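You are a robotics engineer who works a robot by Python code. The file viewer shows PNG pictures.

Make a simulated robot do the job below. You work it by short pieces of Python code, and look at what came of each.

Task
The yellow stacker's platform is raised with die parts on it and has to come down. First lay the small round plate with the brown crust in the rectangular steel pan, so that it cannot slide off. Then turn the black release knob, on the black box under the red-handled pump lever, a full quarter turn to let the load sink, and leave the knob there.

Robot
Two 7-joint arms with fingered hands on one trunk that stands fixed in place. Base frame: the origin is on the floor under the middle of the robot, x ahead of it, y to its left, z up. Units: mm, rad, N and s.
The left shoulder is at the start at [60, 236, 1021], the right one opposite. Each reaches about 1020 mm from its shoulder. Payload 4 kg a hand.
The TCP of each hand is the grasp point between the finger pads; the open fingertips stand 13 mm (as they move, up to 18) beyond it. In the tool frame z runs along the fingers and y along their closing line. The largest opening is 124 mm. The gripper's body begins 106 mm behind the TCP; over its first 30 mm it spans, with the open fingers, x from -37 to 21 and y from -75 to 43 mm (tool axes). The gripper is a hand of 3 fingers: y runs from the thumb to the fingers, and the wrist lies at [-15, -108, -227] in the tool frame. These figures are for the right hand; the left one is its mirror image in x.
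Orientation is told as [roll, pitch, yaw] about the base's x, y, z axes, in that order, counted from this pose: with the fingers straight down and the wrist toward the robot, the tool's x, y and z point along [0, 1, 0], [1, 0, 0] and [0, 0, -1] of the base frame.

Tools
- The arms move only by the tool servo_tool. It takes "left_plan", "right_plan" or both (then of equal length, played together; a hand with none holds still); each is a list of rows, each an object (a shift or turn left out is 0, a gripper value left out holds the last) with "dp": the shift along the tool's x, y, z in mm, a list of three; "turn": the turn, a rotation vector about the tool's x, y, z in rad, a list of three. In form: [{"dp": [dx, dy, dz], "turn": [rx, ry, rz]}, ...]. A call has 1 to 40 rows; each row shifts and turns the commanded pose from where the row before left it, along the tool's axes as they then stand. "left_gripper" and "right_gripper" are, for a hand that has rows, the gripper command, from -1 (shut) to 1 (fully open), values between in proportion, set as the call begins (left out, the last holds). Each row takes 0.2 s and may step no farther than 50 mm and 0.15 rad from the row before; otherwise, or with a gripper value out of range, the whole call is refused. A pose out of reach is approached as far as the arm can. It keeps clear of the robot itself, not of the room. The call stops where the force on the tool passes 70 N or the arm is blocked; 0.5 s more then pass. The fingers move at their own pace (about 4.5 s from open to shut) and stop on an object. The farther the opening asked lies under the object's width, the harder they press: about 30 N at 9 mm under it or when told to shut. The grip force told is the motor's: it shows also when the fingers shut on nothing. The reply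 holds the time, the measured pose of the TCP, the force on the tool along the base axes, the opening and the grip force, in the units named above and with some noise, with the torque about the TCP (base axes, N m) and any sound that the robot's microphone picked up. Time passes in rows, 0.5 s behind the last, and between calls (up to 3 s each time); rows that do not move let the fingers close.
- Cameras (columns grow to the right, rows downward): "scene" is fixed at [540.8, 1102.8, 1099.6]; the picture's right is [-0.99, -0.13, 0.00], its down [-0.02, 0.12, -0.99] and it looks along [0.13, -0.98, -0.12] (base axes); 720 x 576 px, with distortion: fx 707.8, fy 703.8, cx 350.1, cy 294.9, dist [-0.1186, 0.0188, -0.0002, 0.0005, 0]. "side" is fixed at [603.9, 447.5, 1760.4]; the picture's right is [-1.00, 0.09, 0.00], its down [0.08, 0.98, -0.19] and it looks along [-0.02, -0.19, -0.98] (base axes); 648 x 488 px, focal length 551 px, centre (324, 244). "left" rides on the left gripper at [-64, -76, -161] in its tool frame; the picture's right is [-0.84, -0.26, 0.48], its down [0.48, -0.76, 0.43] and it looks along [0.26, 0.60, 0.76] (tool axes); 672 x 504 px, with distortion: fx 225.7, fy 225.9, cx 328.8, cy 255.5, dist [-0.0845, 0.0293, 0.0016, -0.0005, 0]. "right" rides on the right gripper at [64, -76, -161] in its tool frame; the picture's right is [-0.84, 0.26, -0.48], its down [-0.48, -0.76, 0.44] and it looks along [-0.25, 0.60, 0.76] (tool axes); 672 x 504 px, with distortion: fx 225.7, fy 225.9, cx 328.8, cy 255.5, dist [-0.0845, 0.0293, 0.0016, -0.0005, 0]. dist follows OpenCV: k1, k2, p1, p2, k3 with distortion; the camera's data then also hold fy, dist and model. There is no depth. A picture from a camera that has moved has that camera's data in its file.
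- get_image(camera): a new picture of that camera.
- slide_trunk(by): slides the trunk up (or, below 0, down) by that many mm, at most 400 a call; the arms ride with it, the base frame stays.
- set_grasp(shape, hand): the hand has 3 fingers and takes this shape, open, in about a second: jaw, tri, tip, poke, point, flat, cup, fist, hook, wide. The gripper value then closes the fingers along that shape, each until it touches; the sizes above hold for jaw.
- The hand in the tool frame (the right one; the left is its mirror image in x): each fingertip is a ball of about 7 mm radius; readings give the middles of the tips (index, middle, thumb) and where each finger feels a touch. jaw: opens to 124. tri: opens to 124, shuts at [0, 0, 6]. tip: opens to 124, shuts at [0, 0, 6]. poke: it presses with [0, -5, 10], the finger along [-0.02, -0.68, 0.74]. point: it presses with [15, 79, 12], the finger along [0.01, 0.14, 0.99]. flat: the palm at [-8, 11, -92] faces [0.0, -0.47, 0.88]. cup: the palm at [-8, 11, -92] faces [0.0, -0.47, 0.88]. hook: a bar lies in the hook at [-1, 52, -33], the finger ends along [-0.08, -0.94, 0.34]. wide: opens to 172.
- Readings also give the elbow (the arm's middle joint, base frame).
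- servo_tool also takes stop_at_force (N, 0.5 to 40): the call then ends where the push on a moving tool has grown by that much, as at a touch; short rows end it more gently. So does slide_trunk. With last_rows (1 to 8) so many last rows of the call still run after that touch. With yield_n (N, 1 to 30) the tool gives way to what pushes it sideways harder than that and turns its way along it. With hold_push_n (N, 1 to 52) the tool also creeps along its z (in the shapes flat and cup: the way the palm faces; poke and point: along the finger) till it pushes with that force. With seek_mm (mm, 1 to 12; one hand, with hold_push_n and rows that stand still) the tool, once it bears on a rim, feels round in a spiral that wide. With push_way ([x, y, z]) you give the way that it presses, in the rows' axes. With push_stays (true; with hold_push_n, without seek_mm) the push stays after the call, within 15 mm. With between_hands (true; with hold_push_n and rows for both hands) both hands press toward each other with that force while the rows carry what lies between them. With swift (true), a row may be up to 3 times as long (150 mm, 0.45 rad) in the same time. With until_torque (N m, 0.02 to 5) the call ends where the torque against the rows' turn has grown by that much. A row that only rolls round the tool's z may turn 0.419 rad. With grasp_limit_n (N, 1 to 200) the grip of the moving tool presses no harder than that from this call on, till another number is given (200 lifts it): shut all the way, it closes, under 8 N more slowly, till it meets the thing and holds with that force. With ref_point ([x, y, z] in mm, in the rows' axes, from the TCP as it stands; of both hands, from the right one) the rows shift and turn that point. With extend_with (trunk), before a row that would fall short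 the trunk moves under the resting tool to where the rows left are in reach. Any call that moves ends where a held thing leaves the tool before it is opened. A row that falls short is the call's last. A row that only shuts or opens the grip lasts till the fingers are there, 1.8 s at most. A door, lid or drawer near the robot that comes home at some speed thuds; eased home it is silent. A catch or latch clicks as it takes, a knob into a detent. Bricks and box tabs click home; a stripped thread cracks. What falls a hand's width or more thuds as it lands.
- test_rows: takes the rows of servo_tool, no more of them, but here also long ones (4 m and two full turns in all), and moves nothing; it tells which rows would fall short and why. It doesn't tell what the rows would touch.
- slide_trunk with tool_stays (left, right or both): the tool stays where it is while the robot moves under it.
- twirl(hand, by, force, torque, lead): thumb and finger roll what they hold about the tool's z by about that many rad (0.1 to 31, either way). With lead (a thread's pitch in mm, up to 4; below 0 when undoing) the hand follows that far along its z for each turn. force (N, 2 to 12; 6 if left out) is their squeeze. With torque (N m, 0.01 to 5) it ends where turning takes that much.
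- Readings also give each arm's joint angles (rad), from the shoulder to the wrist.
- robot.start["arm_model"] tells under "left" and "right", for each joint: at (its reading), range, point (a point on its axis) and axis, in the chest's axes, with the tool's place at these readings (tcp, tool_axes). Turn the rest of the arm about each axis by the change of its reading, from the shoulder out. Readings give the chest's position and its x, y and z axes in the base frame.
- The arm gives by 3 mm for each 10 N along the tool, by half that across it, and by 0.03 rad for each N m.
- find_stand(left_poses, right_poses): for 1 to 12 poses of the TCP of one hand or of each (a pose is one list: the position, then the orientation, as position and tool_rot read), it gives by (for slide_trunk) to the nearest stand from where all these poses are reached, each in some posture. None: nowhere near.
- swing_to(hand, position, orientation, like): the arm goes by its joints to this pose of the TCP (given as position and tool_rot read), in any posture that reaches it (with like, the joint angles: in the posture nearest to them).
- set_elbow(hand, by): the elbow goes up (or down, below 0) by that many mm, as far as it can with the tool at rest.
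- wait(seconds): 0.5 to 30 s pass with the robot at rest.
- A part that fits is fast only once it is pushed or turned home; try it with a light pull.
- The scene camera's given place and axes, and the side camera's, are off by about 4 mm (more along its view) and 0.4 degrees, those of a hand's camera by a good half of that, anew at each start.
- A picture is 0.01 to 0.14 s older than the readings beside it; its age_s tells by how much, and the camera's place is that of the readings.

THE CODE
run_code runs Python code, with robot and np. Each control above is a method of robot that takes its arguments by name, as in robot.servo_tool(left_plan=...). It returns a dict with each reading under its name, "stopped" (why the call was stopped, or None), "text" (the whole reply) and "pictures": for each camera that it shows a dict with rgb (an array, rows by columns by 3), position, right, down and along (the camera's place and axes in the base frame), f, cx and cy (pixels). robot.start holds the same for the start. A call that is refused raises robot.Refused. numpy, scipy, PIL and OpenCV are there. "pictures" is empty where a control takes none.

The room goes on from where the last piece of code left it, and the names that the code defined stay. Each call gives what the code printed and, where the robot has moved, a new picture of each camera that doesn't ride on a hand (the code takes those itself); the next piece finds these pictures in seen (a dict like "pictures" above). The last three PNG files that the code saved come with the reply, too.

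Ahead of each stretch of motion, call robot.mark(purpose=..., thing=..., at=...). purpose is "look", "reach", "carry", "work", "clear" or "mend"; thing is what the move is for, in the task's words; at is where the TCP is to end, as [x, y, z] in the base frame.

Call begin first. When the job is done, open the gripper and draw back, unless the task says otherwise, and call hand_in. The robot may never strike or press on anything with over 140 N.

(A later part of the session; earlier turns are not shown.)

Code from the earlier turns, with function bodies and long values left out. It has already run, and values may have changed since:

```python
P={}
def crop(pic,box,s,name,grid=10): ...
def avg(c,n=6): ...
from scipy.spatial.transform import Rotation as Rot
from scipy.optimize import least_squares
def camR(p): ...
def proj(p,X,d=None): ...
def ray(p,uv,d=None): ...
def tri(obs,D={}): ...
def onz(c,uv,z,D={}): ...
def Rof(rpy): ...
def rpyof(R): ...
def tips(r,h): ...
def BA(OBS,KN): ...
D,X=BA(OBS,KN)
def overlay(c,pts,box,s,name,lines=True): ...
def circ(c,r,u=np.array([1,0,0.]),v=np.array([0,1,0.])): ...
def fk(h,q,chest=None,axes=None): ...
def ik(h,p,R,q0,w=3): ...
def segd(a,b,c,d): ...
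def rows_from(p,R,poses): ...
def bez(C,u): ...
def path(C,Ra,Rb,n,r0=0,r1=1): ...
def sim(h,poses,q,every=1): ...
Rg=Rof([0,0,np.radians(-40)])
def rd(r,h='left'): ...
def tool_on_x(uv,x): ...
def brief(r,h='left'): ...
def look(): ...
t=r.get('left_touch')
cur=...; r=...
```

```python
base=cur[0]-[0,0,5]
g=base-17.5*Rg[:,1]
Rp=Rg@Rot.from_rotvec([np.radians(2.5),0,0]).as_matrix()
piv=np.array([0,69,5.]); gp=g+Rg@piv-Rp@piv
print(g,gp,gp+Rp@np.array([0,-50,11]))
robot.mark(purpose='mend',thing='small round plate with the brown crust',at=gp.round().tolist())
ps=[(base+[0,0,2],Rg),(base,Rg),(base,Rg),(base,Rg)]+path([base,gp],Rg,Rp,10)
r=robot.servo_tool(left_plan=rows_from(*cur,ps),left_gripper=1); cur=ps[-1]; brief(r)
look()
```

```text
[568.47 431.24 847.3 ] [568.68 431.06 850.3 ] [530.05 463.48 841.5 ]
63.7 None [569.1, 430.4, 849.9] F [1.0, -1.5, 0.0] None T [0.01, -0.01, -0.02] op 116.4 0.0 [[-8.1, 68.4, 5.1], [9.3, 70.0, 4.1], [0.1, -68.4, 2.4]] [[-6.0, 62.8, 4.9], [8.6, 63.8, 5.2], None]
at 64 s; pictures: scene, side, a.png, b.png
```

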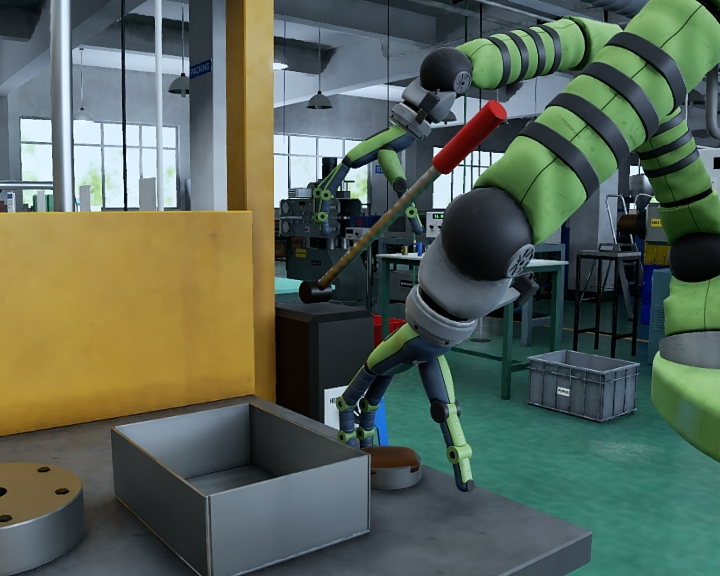

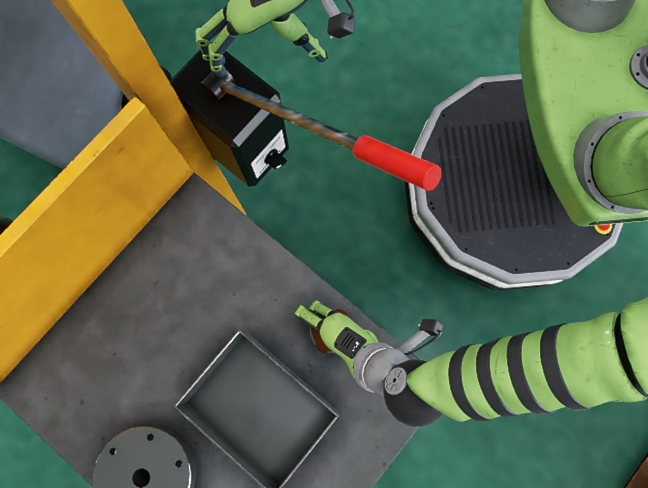

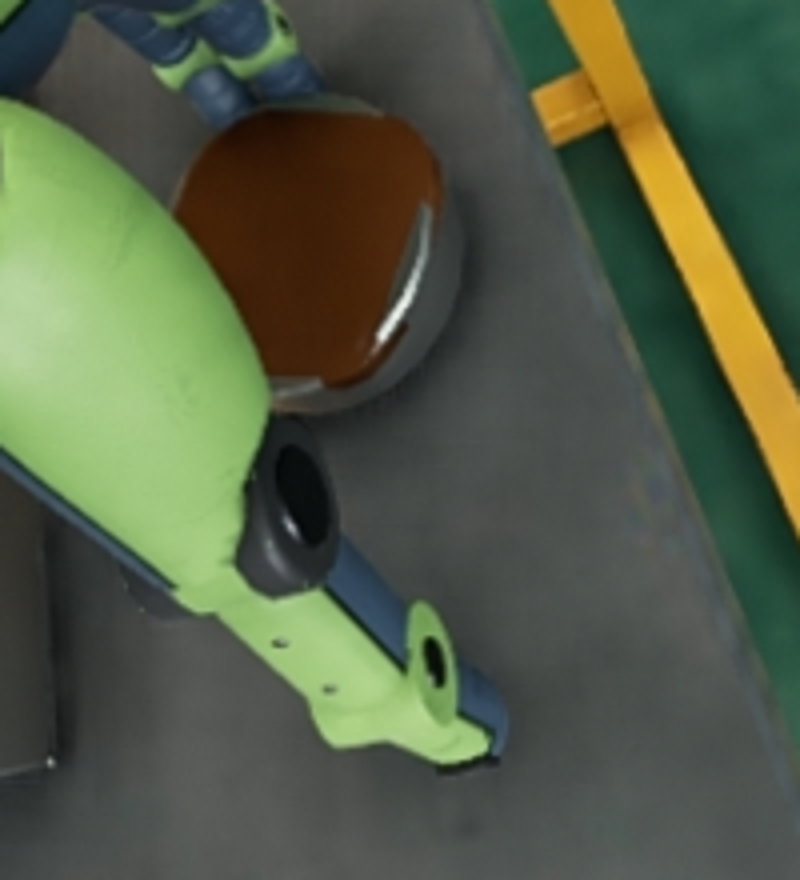

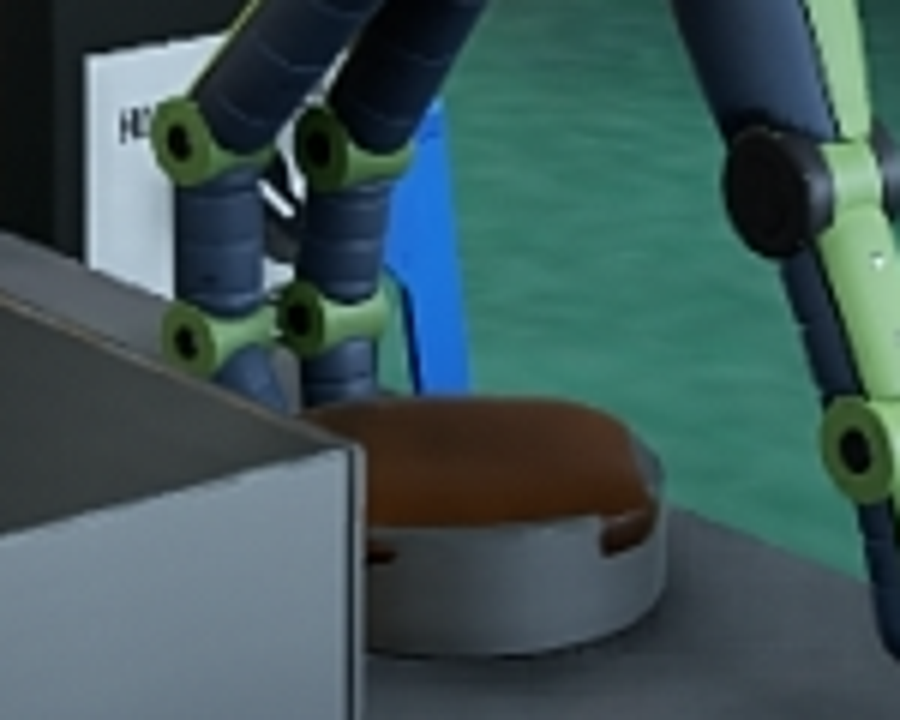

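```python
r=robot.servo_tool(left_plan=[{}],left_gripper=94/62-1); brief(r)
look()
```

```text
69.0 None [568.9, 430.8, 850.0] F [0.0, 0.0, -0.3] [0.23, -0.46, -0.1] T [-0.03, 0.01, 0.01] op 94.9 0.0 [[-7.2, 54.2, 5.1], [8.5, 55.5, 5.5], [0.6, -55.7, 7.3]] None
at 69 s; pictures: scene, side, a.png, b.png
```

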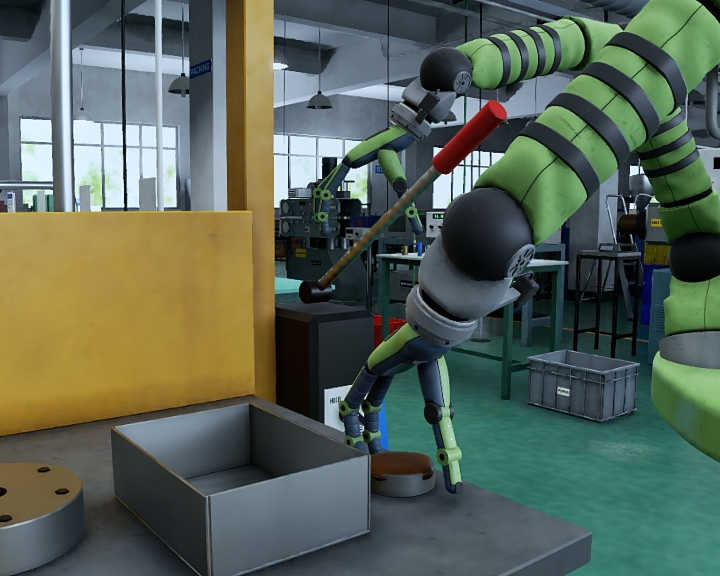

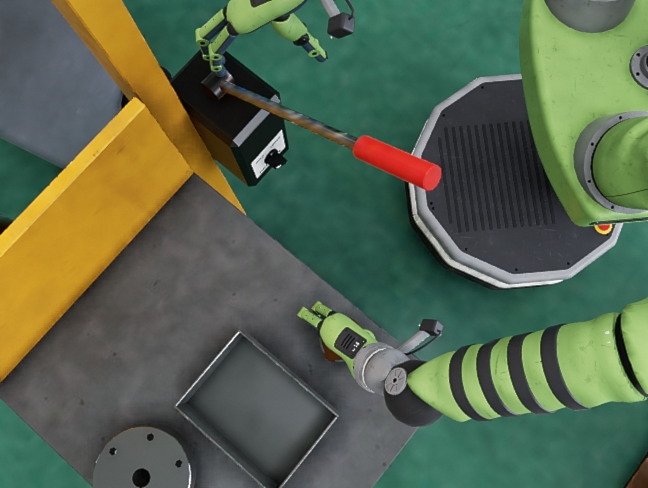

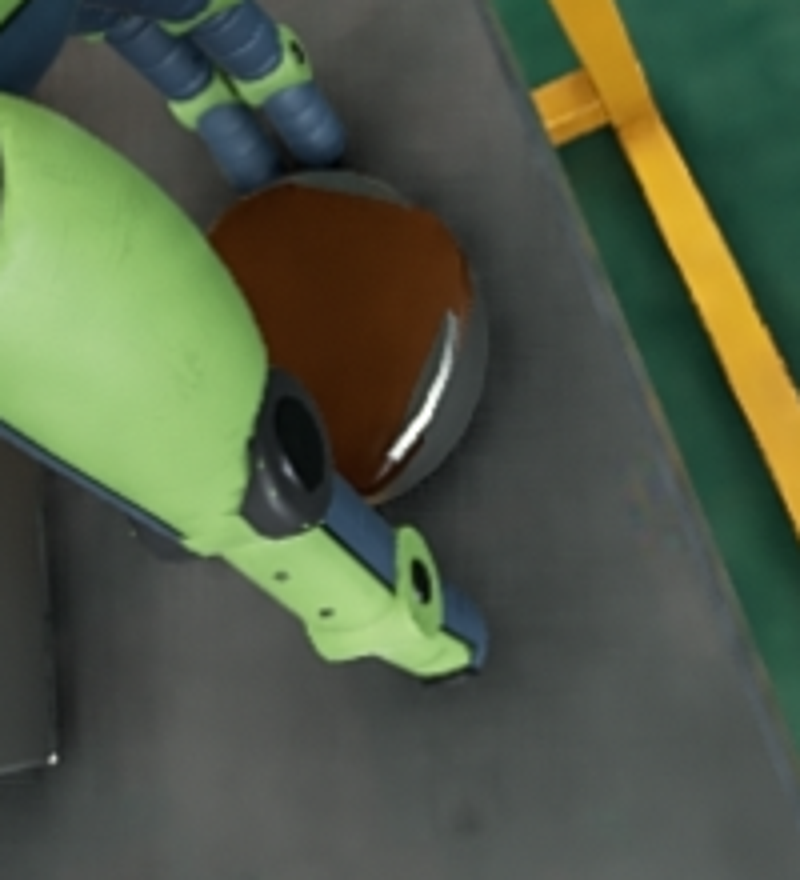

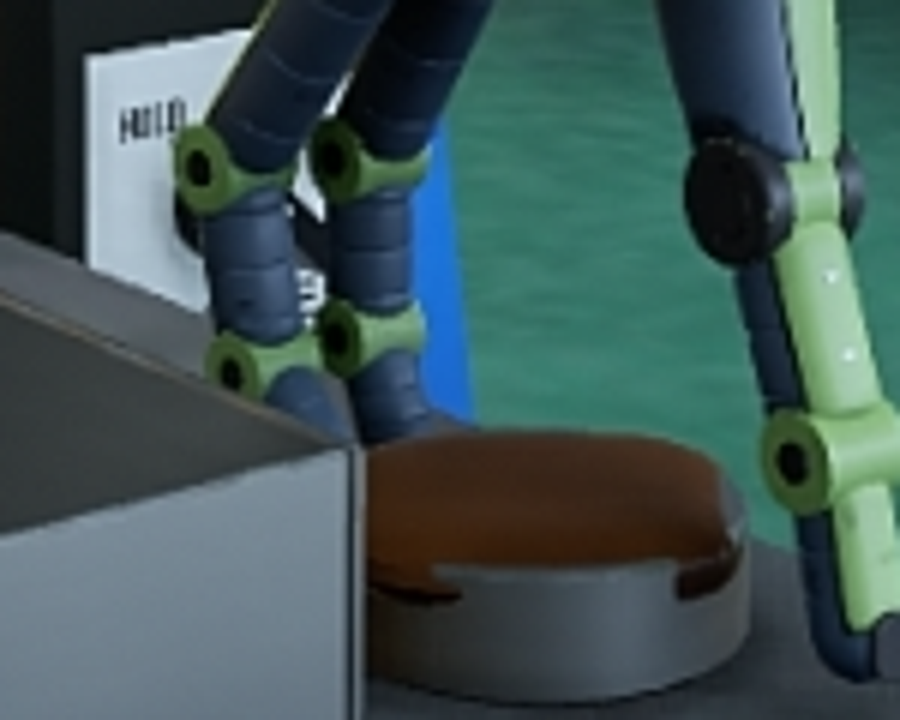

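```python
look()
pm=np.array(r['left_position']);Rm=Rof(r['left_tool_rot'])
pts=np.array([onz('left_2',(250+u/4-.5,220+v/4-.5),851,D)[:2] for u,v in [(330,171),(400,192),(275,181),(225,219),(457,310),(440,405),(400,462)]])
s=least_squares(lambda c:np.linalg.norm(pts-c,axis=1)-35.3,pts.mean(0)); c=s.x; print(c,s.fun)
cs=[circ([*c,851],35.3),circ([*c,831],35.3)]
overlay('left_2',cs+list(tips(r,'left')),(270,220,410,400),5,'a.png')
overlay('scene_2',cs+list(tips(r,'left')),(340,420,470,510),8,'b.png')
print(Rm.T@(np.array([*c,841])-pm),cur[0]-pm)
```

```text
[582.   430.33] [ 0.09 -0.06  0.78 -0.06 -0.59  0.36  0.74]
[ 8.07 10.71  8.55] [-0.22  0.26  0.3 ]
at 69 s; pictures: a.png, b.png
```

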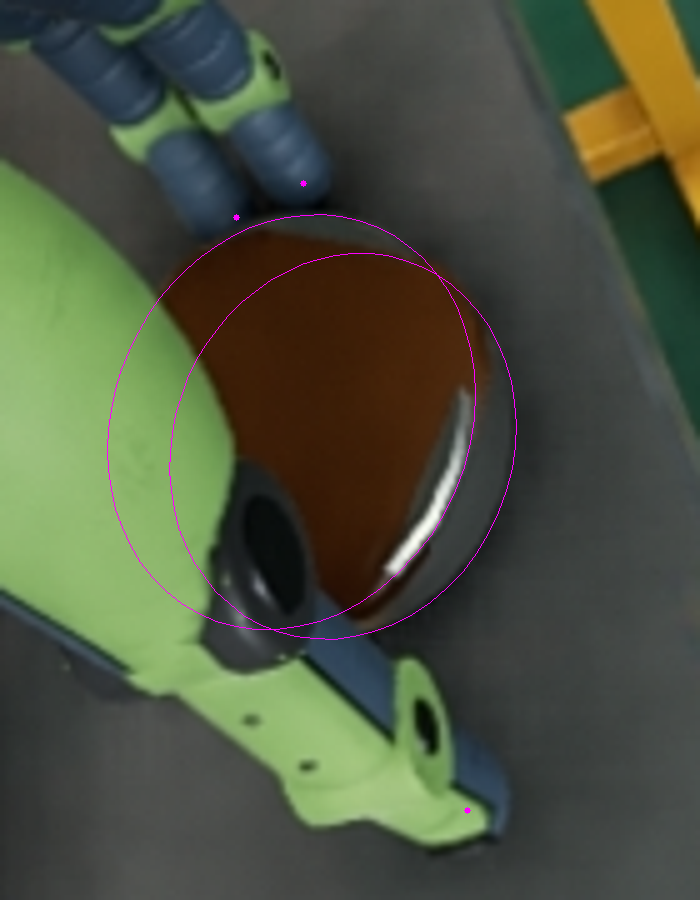

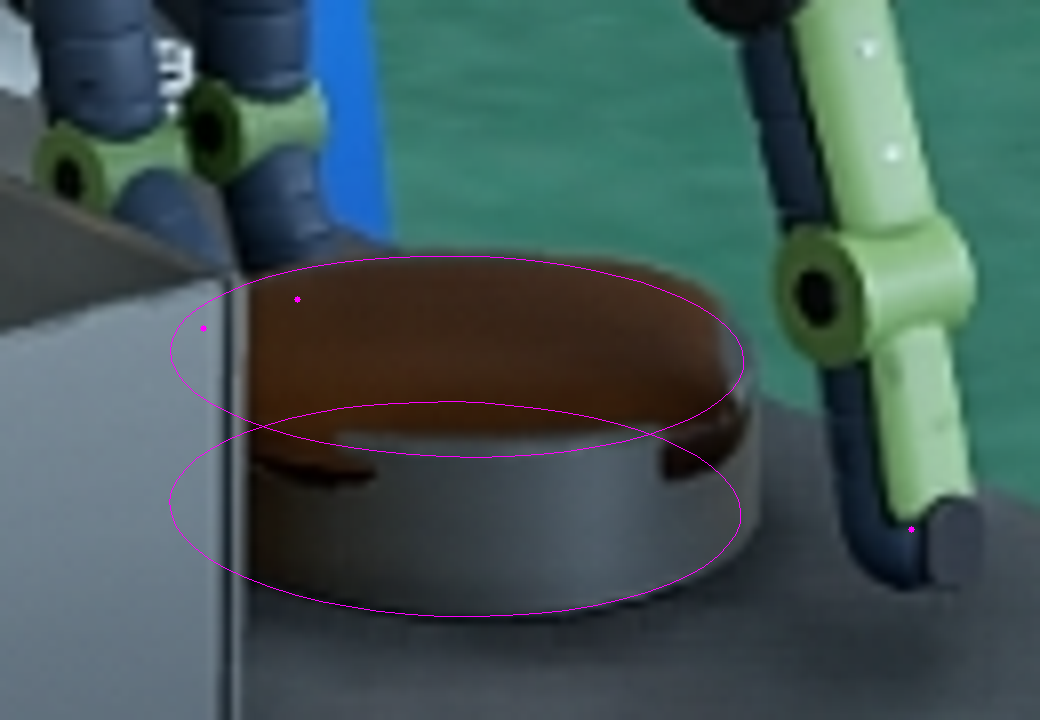

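```python
c=np.array([581.0,429.6])
Rp=Rg@Rot.from_rotvec([np.radians(3.5),0,0]).as_matrix()
tipw=np.array([*c,840.5])+40.3*Rg[:,1]
gp=tipw-Rp@piv
print(gp,Rg.T@(gp-cur[0]))
robot.mark(purpose='mend',thing='small round plate with the brown crust',at=(gp-[0,0,4]).round().tolist())
ps=[cur]*2+path([cur[0],gp],cur[1],Rp,8)
r=robot.servo_tool(left_plan=rows_from(*cur,ps),left_gripper=1); cur=ps[-1]; brief(r)
for k in range(5):
    ps=[(cur[0]-[0,0,3 if k==0 else 1.5],Rp)]
    r=robot.servo_tool(left_plan=rows_from(*cur,ps)); cur=ps[-1]; brief(r)
    if r['left_force'][2]>5: break
look()
```

```text
[559.35 447.77 849.7 ] [  6.8  -17.89   0.6 ]
72.1 None [560.8, 446.7, 849.1] F [-0.4, 0.0, 0.1] None T [-0.04, -0.03, 0.01] op 118.7 0.1 [[-8.1, 69.7, 5.5], [9.0, 69.4, 5.0], [0.2, -68.7, 2.3]] None
72.6 None [561.6, 446.7, 846.4] F [0.1, 0.8, 0.1] None T [0.01, -0.06, -0.04] op 118.7 0.1 [[-8.1, 69.7, 5.5], [9.0, 69.4, 5.0], [0.2, -68.7, 2.3]] [None, [11.4, 71.1, 13.3], None]
73.4 None [560.2, 445.7, 845.3] F [0.2, 0.6, 2.3] None T [-0.08, -0.16, 0.04] op 118.7 0.0 [[-8.1, 69.7, 5.5], [8.7, 70.1, 5.0], [0.2, -68.7, 2.3]] [None, [9.9, 70.6, 12.9], None]
74.2 None [559.9, 446.1, 845.3] F [0.4, 1.0, 4.9] None T [-0.17, -0.29, 0.03] op 118.1 0.2 [[-8.1, 69.7, 5.5], [9.3, 68.6, 4.5], [-0.2, -69.5, 1.4]] [[-12.3, 73.5, 11.8], [11.3, 69.7, 11.6], None]
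74.8 None [560.4, 445.6, 845.2] F [-1.6, -0.7, 7.9] None T [-0.29, -0.41, -0.05] op 122.5 0.0 [[-7.3, 69.2, 3.8], [8.6, 67.9, 3.4], [-0.2, -69.5, 1.4]] [None, [10.0, 69.5, 11.3], None]
at 75 s; pictures: scene, side, a.png, b.png
```

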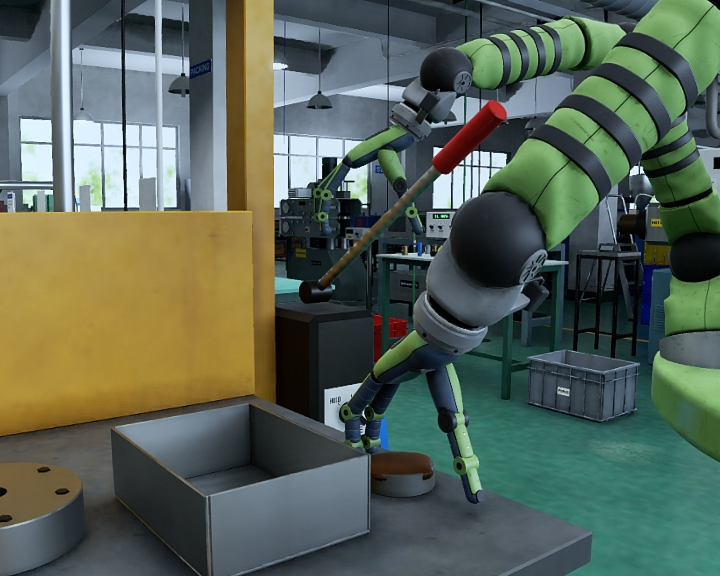

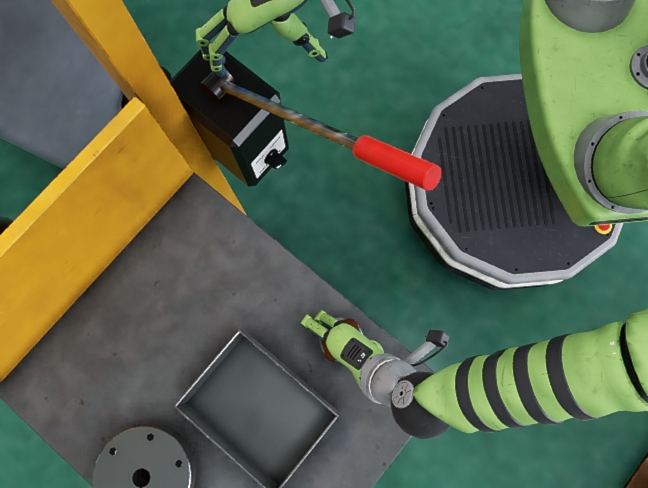

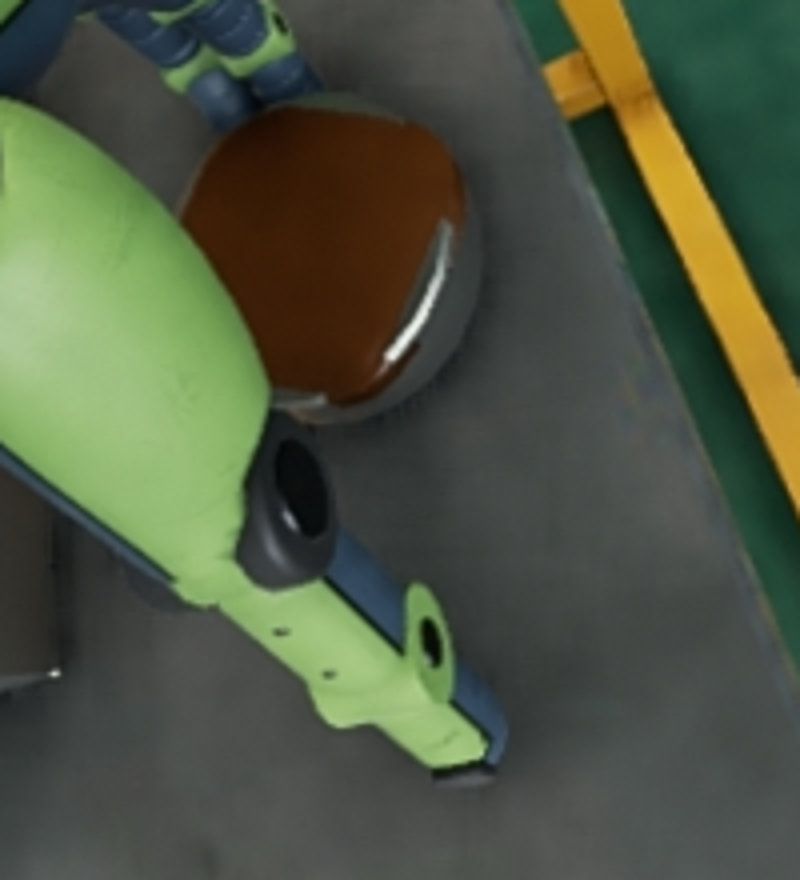

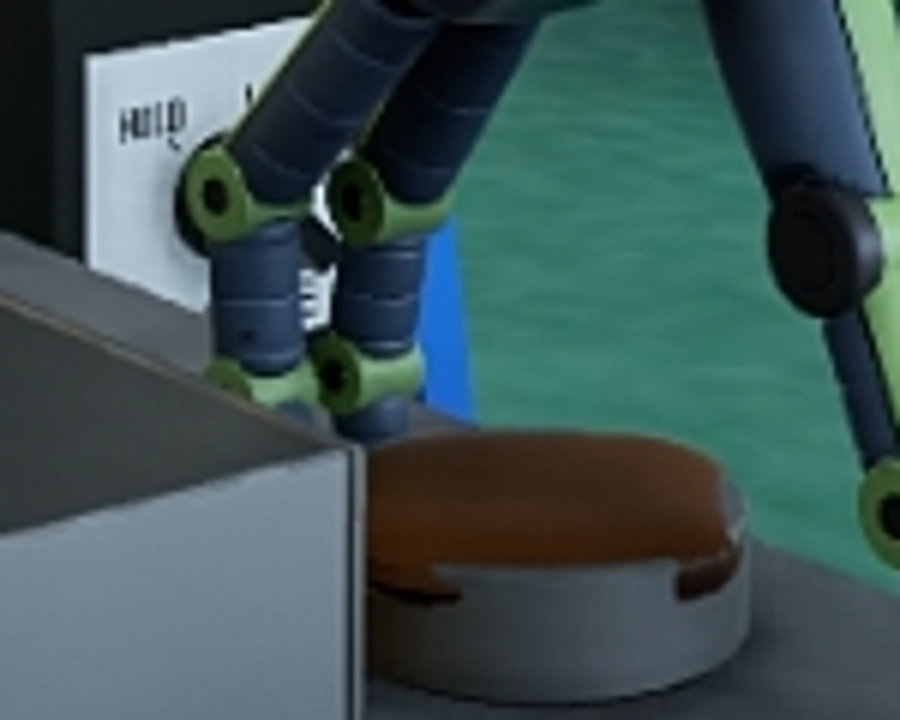

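```python
r=robot.servo_tool(left_plan=[dict(dp=[0,0,0.05])],left_gripper=-1); brief(r)
for i in range(7):
    t=r.get('left_touch')
    if t and t[2] is not None and r['left_grasp_force']>25 and r['left_opening']<85: break
    r=robot.wait(seconds=0.5); brief(r)
look()
```

```text
77.6 None [559.9, 445.8, 845.6] F [-2.7, 0.6, 12.3] None T [0.02, 0.05, -0.03] op 76.2 29.5 [[-7.8, 51.8, 4.5], [8.2, 51.8, 4.1], [0.6, -32.5, 9.7]] [[-7.2, 47.1, 5.8], [8.6, 47.0, 4.6], [-0.9, -22.2, -3.3]]
at 78 s; pictures: scene, side, a.png, b.png
```

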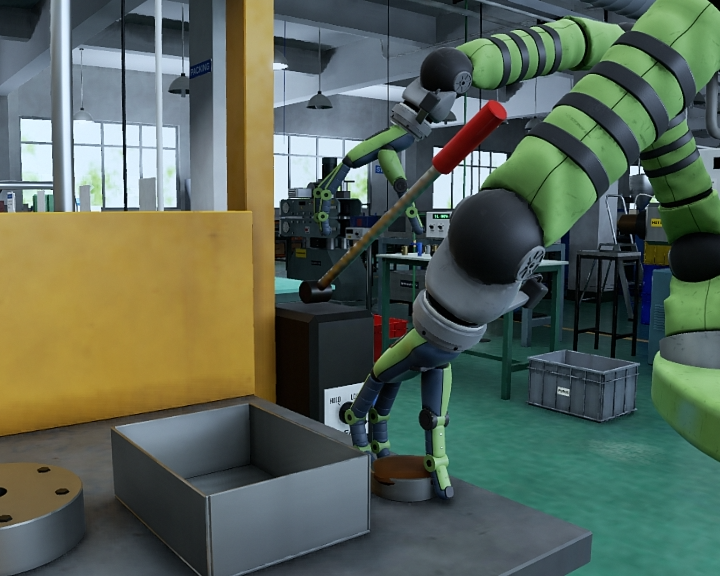

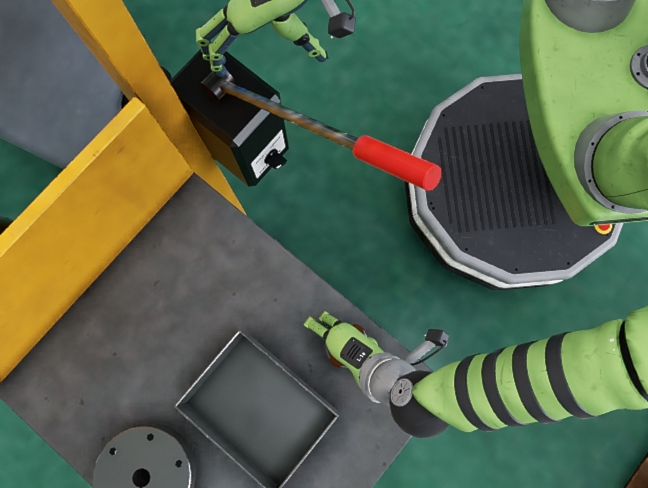

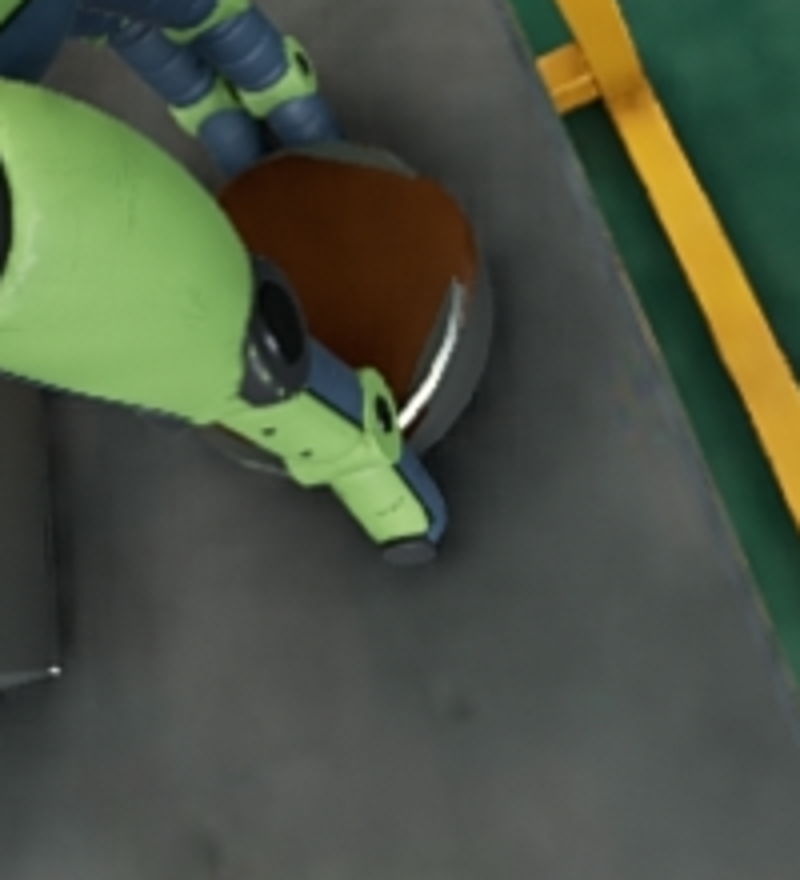

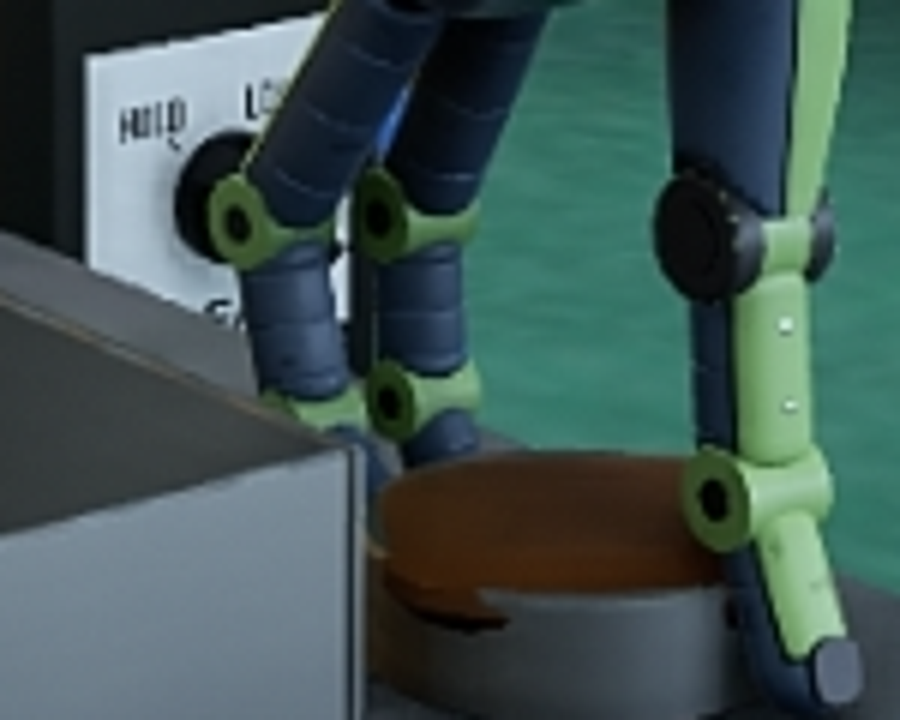

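```python
robot.mark(purpose='mend',thing='small round plate with the brown crust',at=(cur[0]+[0,0,10]).round().tolist())
for k in range(5):
    ps=[(cur[0]+[0,0,1],Rp),(cur[0]+[0,0,2],Rp)]
    r=robot.servo_tool(left_plan=rows_from(*cur,ps)); cur=ps[-1]; brief(r); print(r['left_tool_rot'])
    t=r.get('left_touch')
    if r['stopped'] or not t or t[2] is None or t[2][2]>0.8: break
look()
```

```text
78.2 None [559.8, 446.0, 845.9] F [-2.9, 0.5, 9.1] None T [-0.03, 0.04, -0.05] op 76.8 30.3 [[-7.4, 51.4, 6.5], [8.2, 51.8, 4.1], [-0.3, -31.9, 8.2]] [[-5.6, 47.0, 6.6], [9.4, 48.4, 4.6], [0.1, -22.3, -3.8]]
[-0.001, 0.058, -0.701]
78.9 None [559.7, 446.6, 847.4] F [-1.3, -0.1, 4.5] None T [0.01, 0.01, -0.11] op 77.6 30.2 [[-7.4, 51.4, 6.5], [9.6, 52.0, 5.0], [-0.3, -31.9, 8.2]] [[-5.7, 46.5, 5.6], [9.5, 47.5, 5.3], [-1.0, -22.4, -3.3]]
[-0.001, 0.06, -0.702]
79.9 None [559.9, 447.1, 847.8] F [0.6, -0.8, 2.2] None T [0.0, -0.01, -0.09] op 76.7 30.5 [[-7.4, 51.4, 6.5], [9.6, 52.0, 5.0], [-0.9, -32.0, 8.5]] [[-6.3, 47.3, 5.5], [8.5, 46.9, 5.0], [-2.3, -22.5, -3.9]]
[-0.001, 0.062, -0.702]
80.6 None [557.8, 446.1, 847.1] F [-0.3, -0.8, -4.3] None T [0.04, 0.03, -0.02] op 76.3 30.2 [[-8.2, 49.5, 6.5], [9.7, 51.6, 5.3], [-0.9, -32.0, 8.5]] [[-6.5, 46.4, 6.1], [8.7, 47.5, 5.2], [-1.5, -21.9, -2.0]]
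[-0.001, 0.062, -0.699]
81.2 None [559.3, 447.0, 848.6] F [-0.5, -0.6, -4.7] None T [0.07, 0.05, -0.01] op 75.7 29.9 [[-8.2, 49.5, 6.5], [8.5, 51.0, 5.2], [-1.0, -31.3, 8.8]] [[-6.7, 45.7, 5.7], [9.0, 46.6, 4.8], [-0.8, -23.0, -1.7]]
[-0.003, 0.064, -0.7]
at 81 s; pictures: scene, side, a.png, b.png
```

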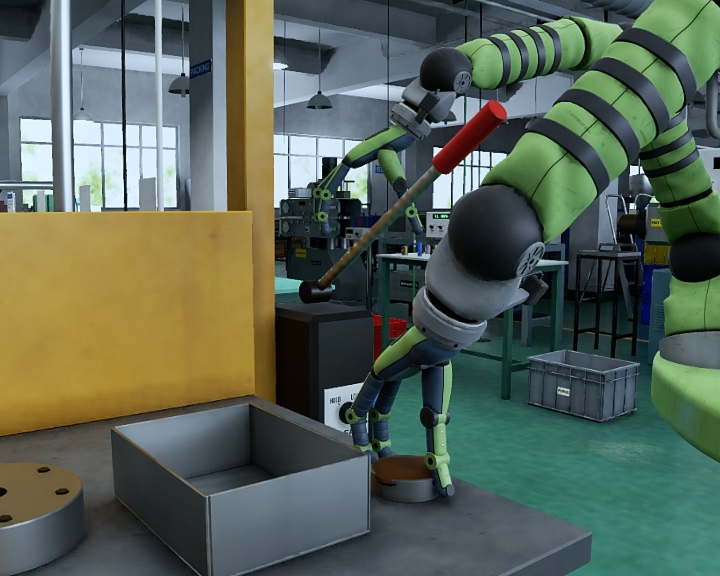

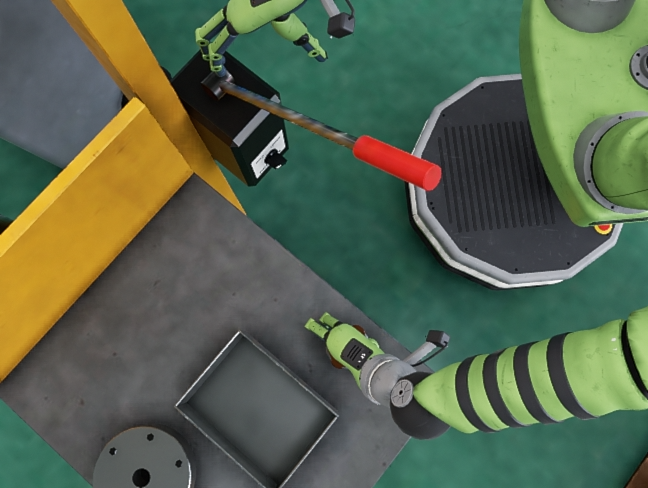

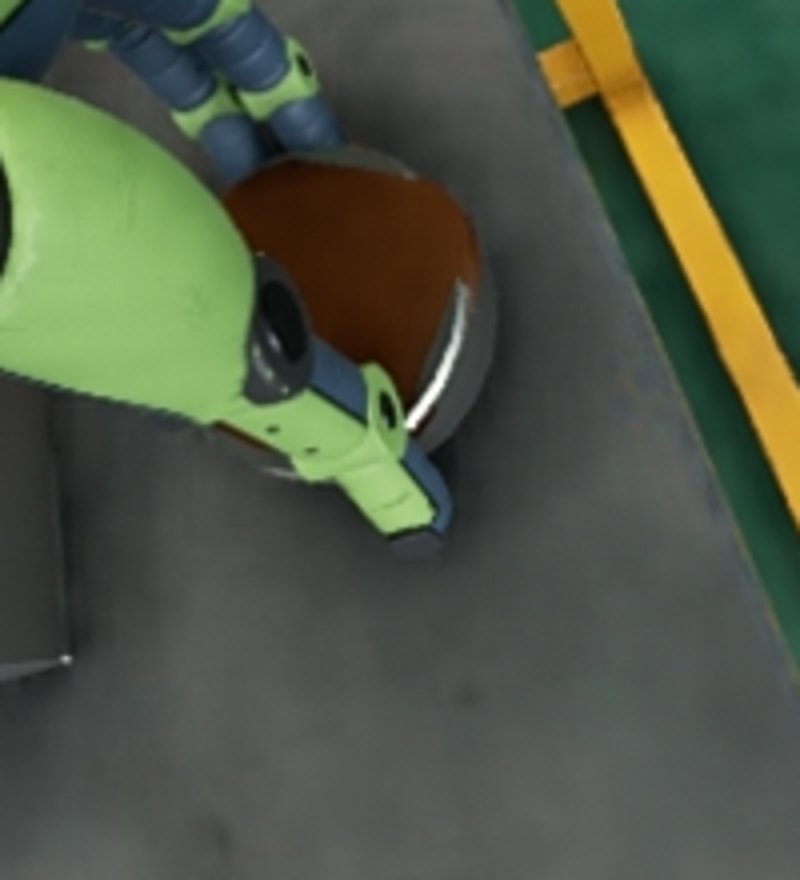

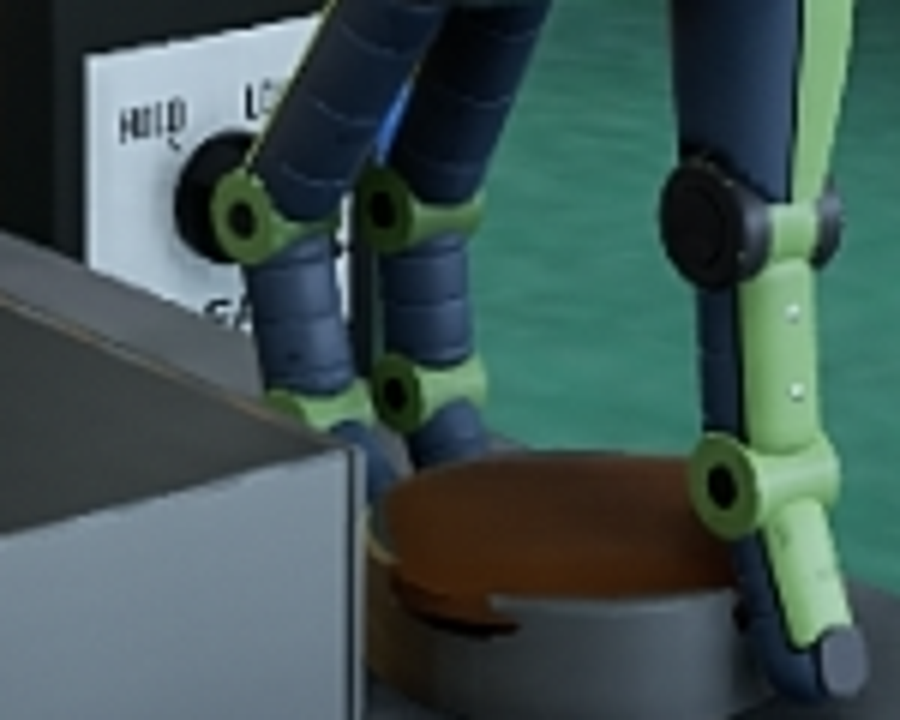

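```python
def look():
    P['left_2']=avg('left',2);P['scene_2']=avg('scene',2)
    crop(P['left_2'],(250,220,450,440),4,'a.png',0);crop(P['scene_2'],(330,400,480,520),6,'b.png',0)
for k in range(2):
    ps=[(cur[0]+[0,0,1],Rp),(cur[0]+[0,0,2],Rp)]
    r=robot.servo_tool(left_plan=rows_from(*cur,ps)); cur=ps[-1]; brief(r)
    t=r.get('left_touch')
    if r['stopped'] or not t or t[2] is None or t[2][2]>0.8: break
look()
```

```text
81.8 None [558.4, 448.3, 851.5] F [-0.7, -0.4, -3.6] None T [0.09, 0.09, 0.01] op 74.8 30.1 [[-8.5, 48.8, 6.2], [8.5, 51.0, 5.2], [-1.0, -31.3, 8.8]] [[-6.9, 45.1, 6.8], [8.9, 45.8, 5.4], [-1.2, -23.1, 2.1]]
at 82 s; pictures: scene, side, a.png, b.png
```

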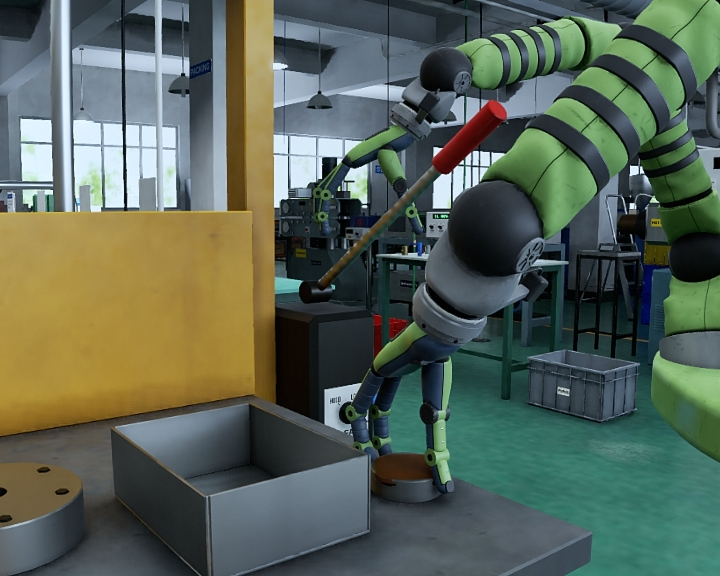

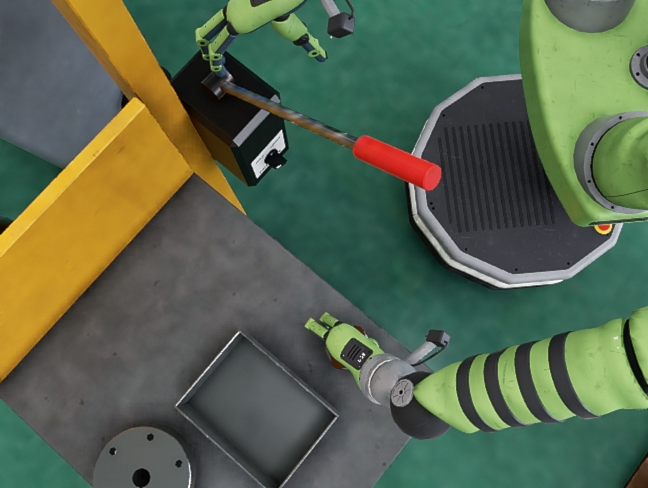

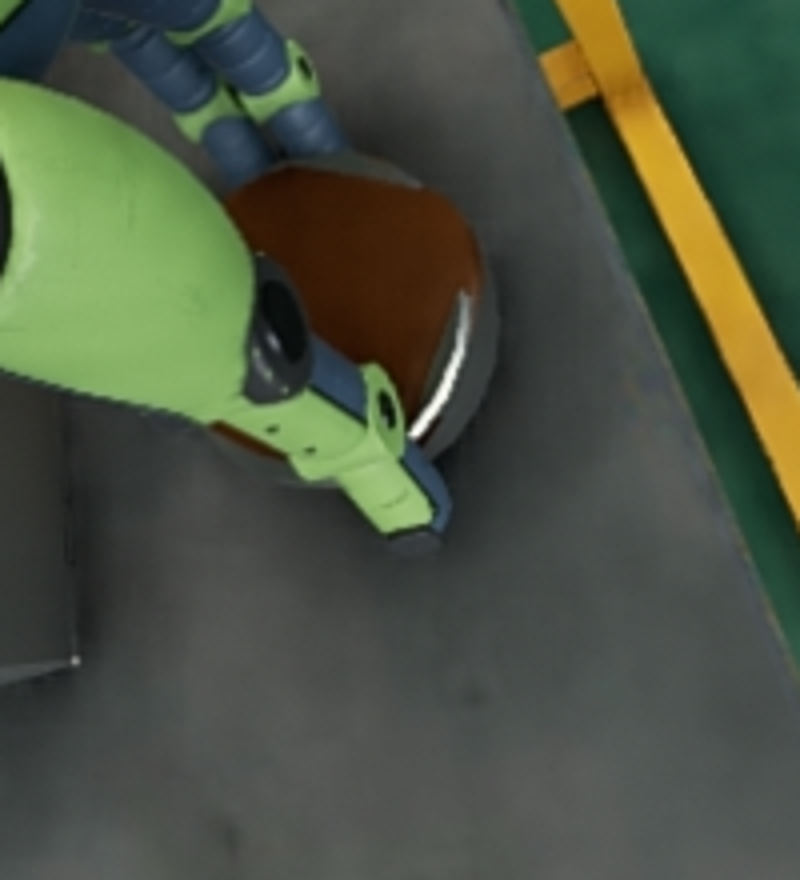

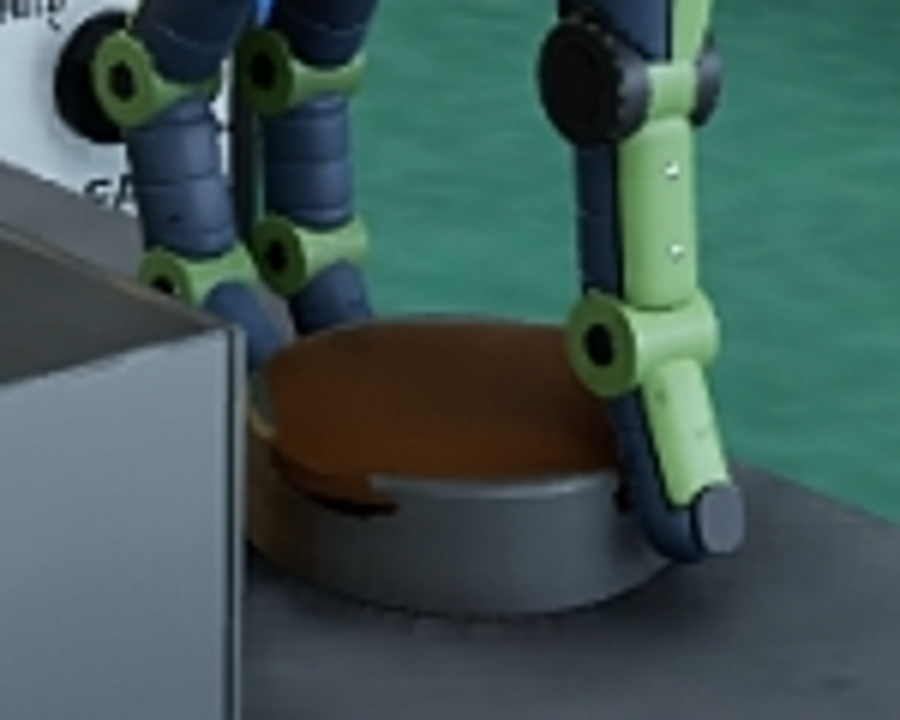

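```python
look()
E0=onz('side',(450,385.3),829,D);E1=onz('side',(399.5,451),829,D);E2=onz('side',(193,172),830,D)
print(E0,E1,E2,(E1-E0)/np.linalg.norm(E1-E0),(E0-E2)/np.linalg.norm(E0-E2))
print(onz('scene',(592,532),829,D),onz('scene',(505,572),829,D))
el=(E0-E2);el[2]=0;el/=np.linalg.norm(el); es=np.array([el[1],-el[0],0])
ln=[E0+np.outer(np.linspace(0,250,30),es),E0-np.outer(np.linspace(0,400,30),el)]
overlay('scene_2',ln,(400,440,620,576),4,'a.png')
overlay('side',ln,(320,300,480,488),5,'b.png')
overlay('left_2',ln[1:],(200,150,560,504),2,'c.png')
pm=np.array(r['left_position']);Rm=Rof(r['left_tool_rot']);pc=pm+Rm@[0,11.7,7]
print(pc,'to end',(E0-pc)@el,'from side',(pc-E0)@es,cur[0])
```

```text
[409.29 520.08 829.  ] [503.42 614.35 829.  ] [812.63 117.35 830.  ] [0.71 0.71 0.  ] [-0.71  0.71 -0.  ]
[409.15 520.95 829.  ] [488.29 596.25 829.  ]
[566.97 441.05 843.77] to end 167.4213888543427 from side 55.492616098337656 [559.35 447.77 854.2 ]
at 82 s; pictures: a.png, b.png, c.png
```

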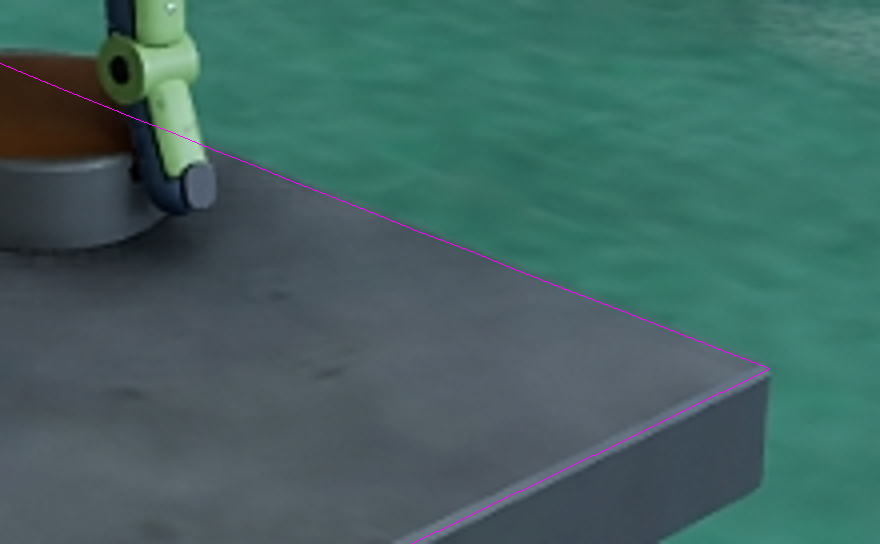

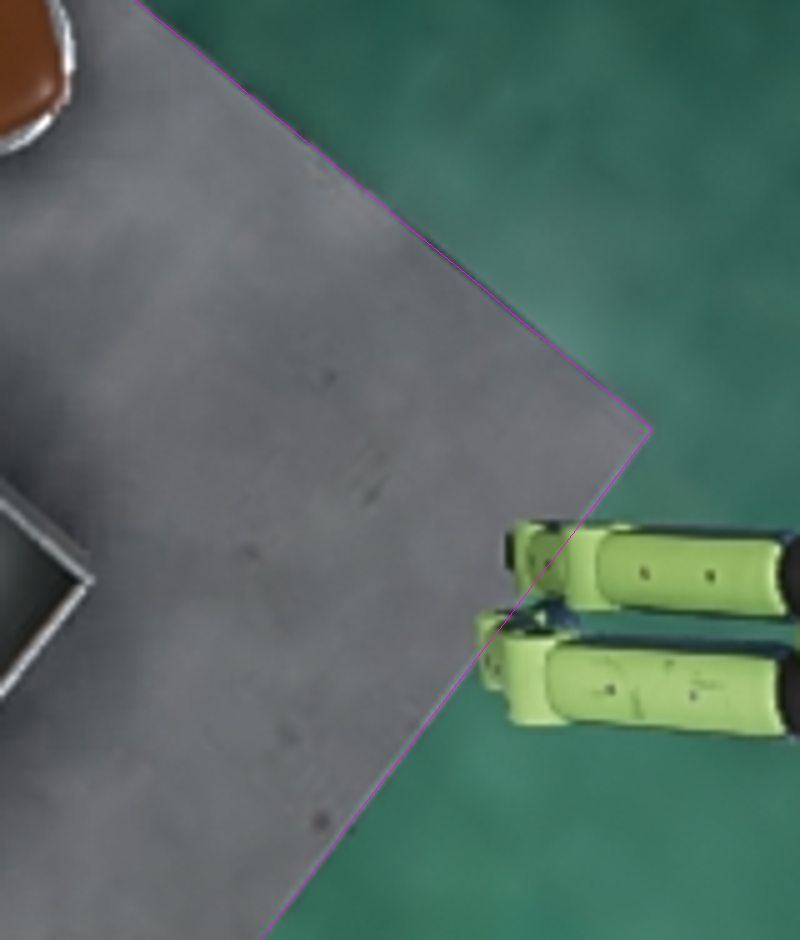

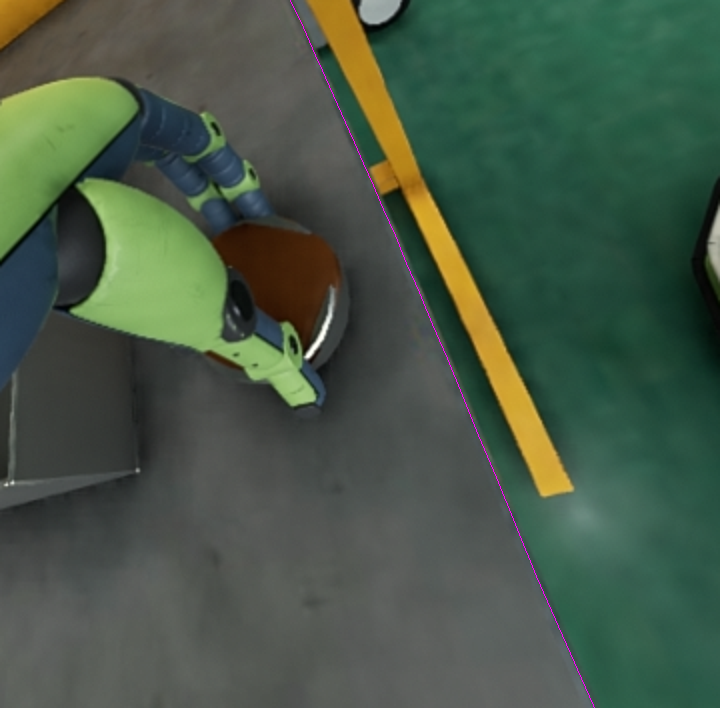

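```python
p0=cur[0]-[0,0,3.5]
p1=p0+el*122+es*12-[0,0,0.5]
Rd=Rg@Rot.from_rotvec([np.radians(-15),0,0]).as_matrix()
ps=[(cur[0]-[0,0,2],Rp),(p0,Rp)]+path([p0,p1],Rp,Rp,12)
print(robot.test_rows(left_plan=rows_from(*cur,ps+[(p1+el*15-[0,0,16],Rd)]))['text'])
robot.mark(purpose='mend',thing='small round plate with the brown crust',at=p1.round().tolist())
r=robot.servo_tool(left_plan=rows_from(*cur,ps)); cur=ps[-1]; rd(r)
def look(box=(450,440,620,576)):
    P['left_2']=avg('left',2);P['scene_2']=avg('scene',2)
    crop(P['left_2'],(250,220,450,440),4,'a.png',0);crop(P['scene_2'],box,6,'b.png',0)
look()
```

```text
every row is in reach
left fingertips at the last pose, as now bent (base frame): [[504.0, 514.0, 840.0], [516.0, 526.0, 842.0], [450.0, 569.0, 817.0]]
stopped None
t: 85.0
left_position: [483.5, 540.6, 851.7]
left_tool_rot: [-0.001, 0.064, -0.698]
left_force: [0.8, -2.0, 3.8]
left_wrist_torque: [0.13, 0.14, 0.01]
left_opening: 74.7
left_grasp_force: 29.9
left_shape: jaw
left_fingertips: [[-8.2, 49.0, 5.3], [8.4, 49.4, 4.4], [0.2, -30.7, 8.6]]
left_touch: [[-5.3, 45.1, 5.5], [9.3, 45.8, 5.3], [-0.6, -22.9, 2.3]]
left_joint angles: [0.695, 0.309, -0.058, 1.861, 0.518, 0.744, -1.871]
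left_elbow: [180.6, 459.6, 1332.9]
left joints allow a turn about the tool's z of: [2.618, -6.283]
trunk travel left (down, up): [-384.0, 206.0]
chest position: [1.8, 1.0, 1020.0]
chest axes: [[1.0, 0.0, -0.0017], [0.0, 1.0, -0.0012], [0.0017, 0.0012, 1.0]]
at 85 s; pictures: scene, side, a.png, b.png
```

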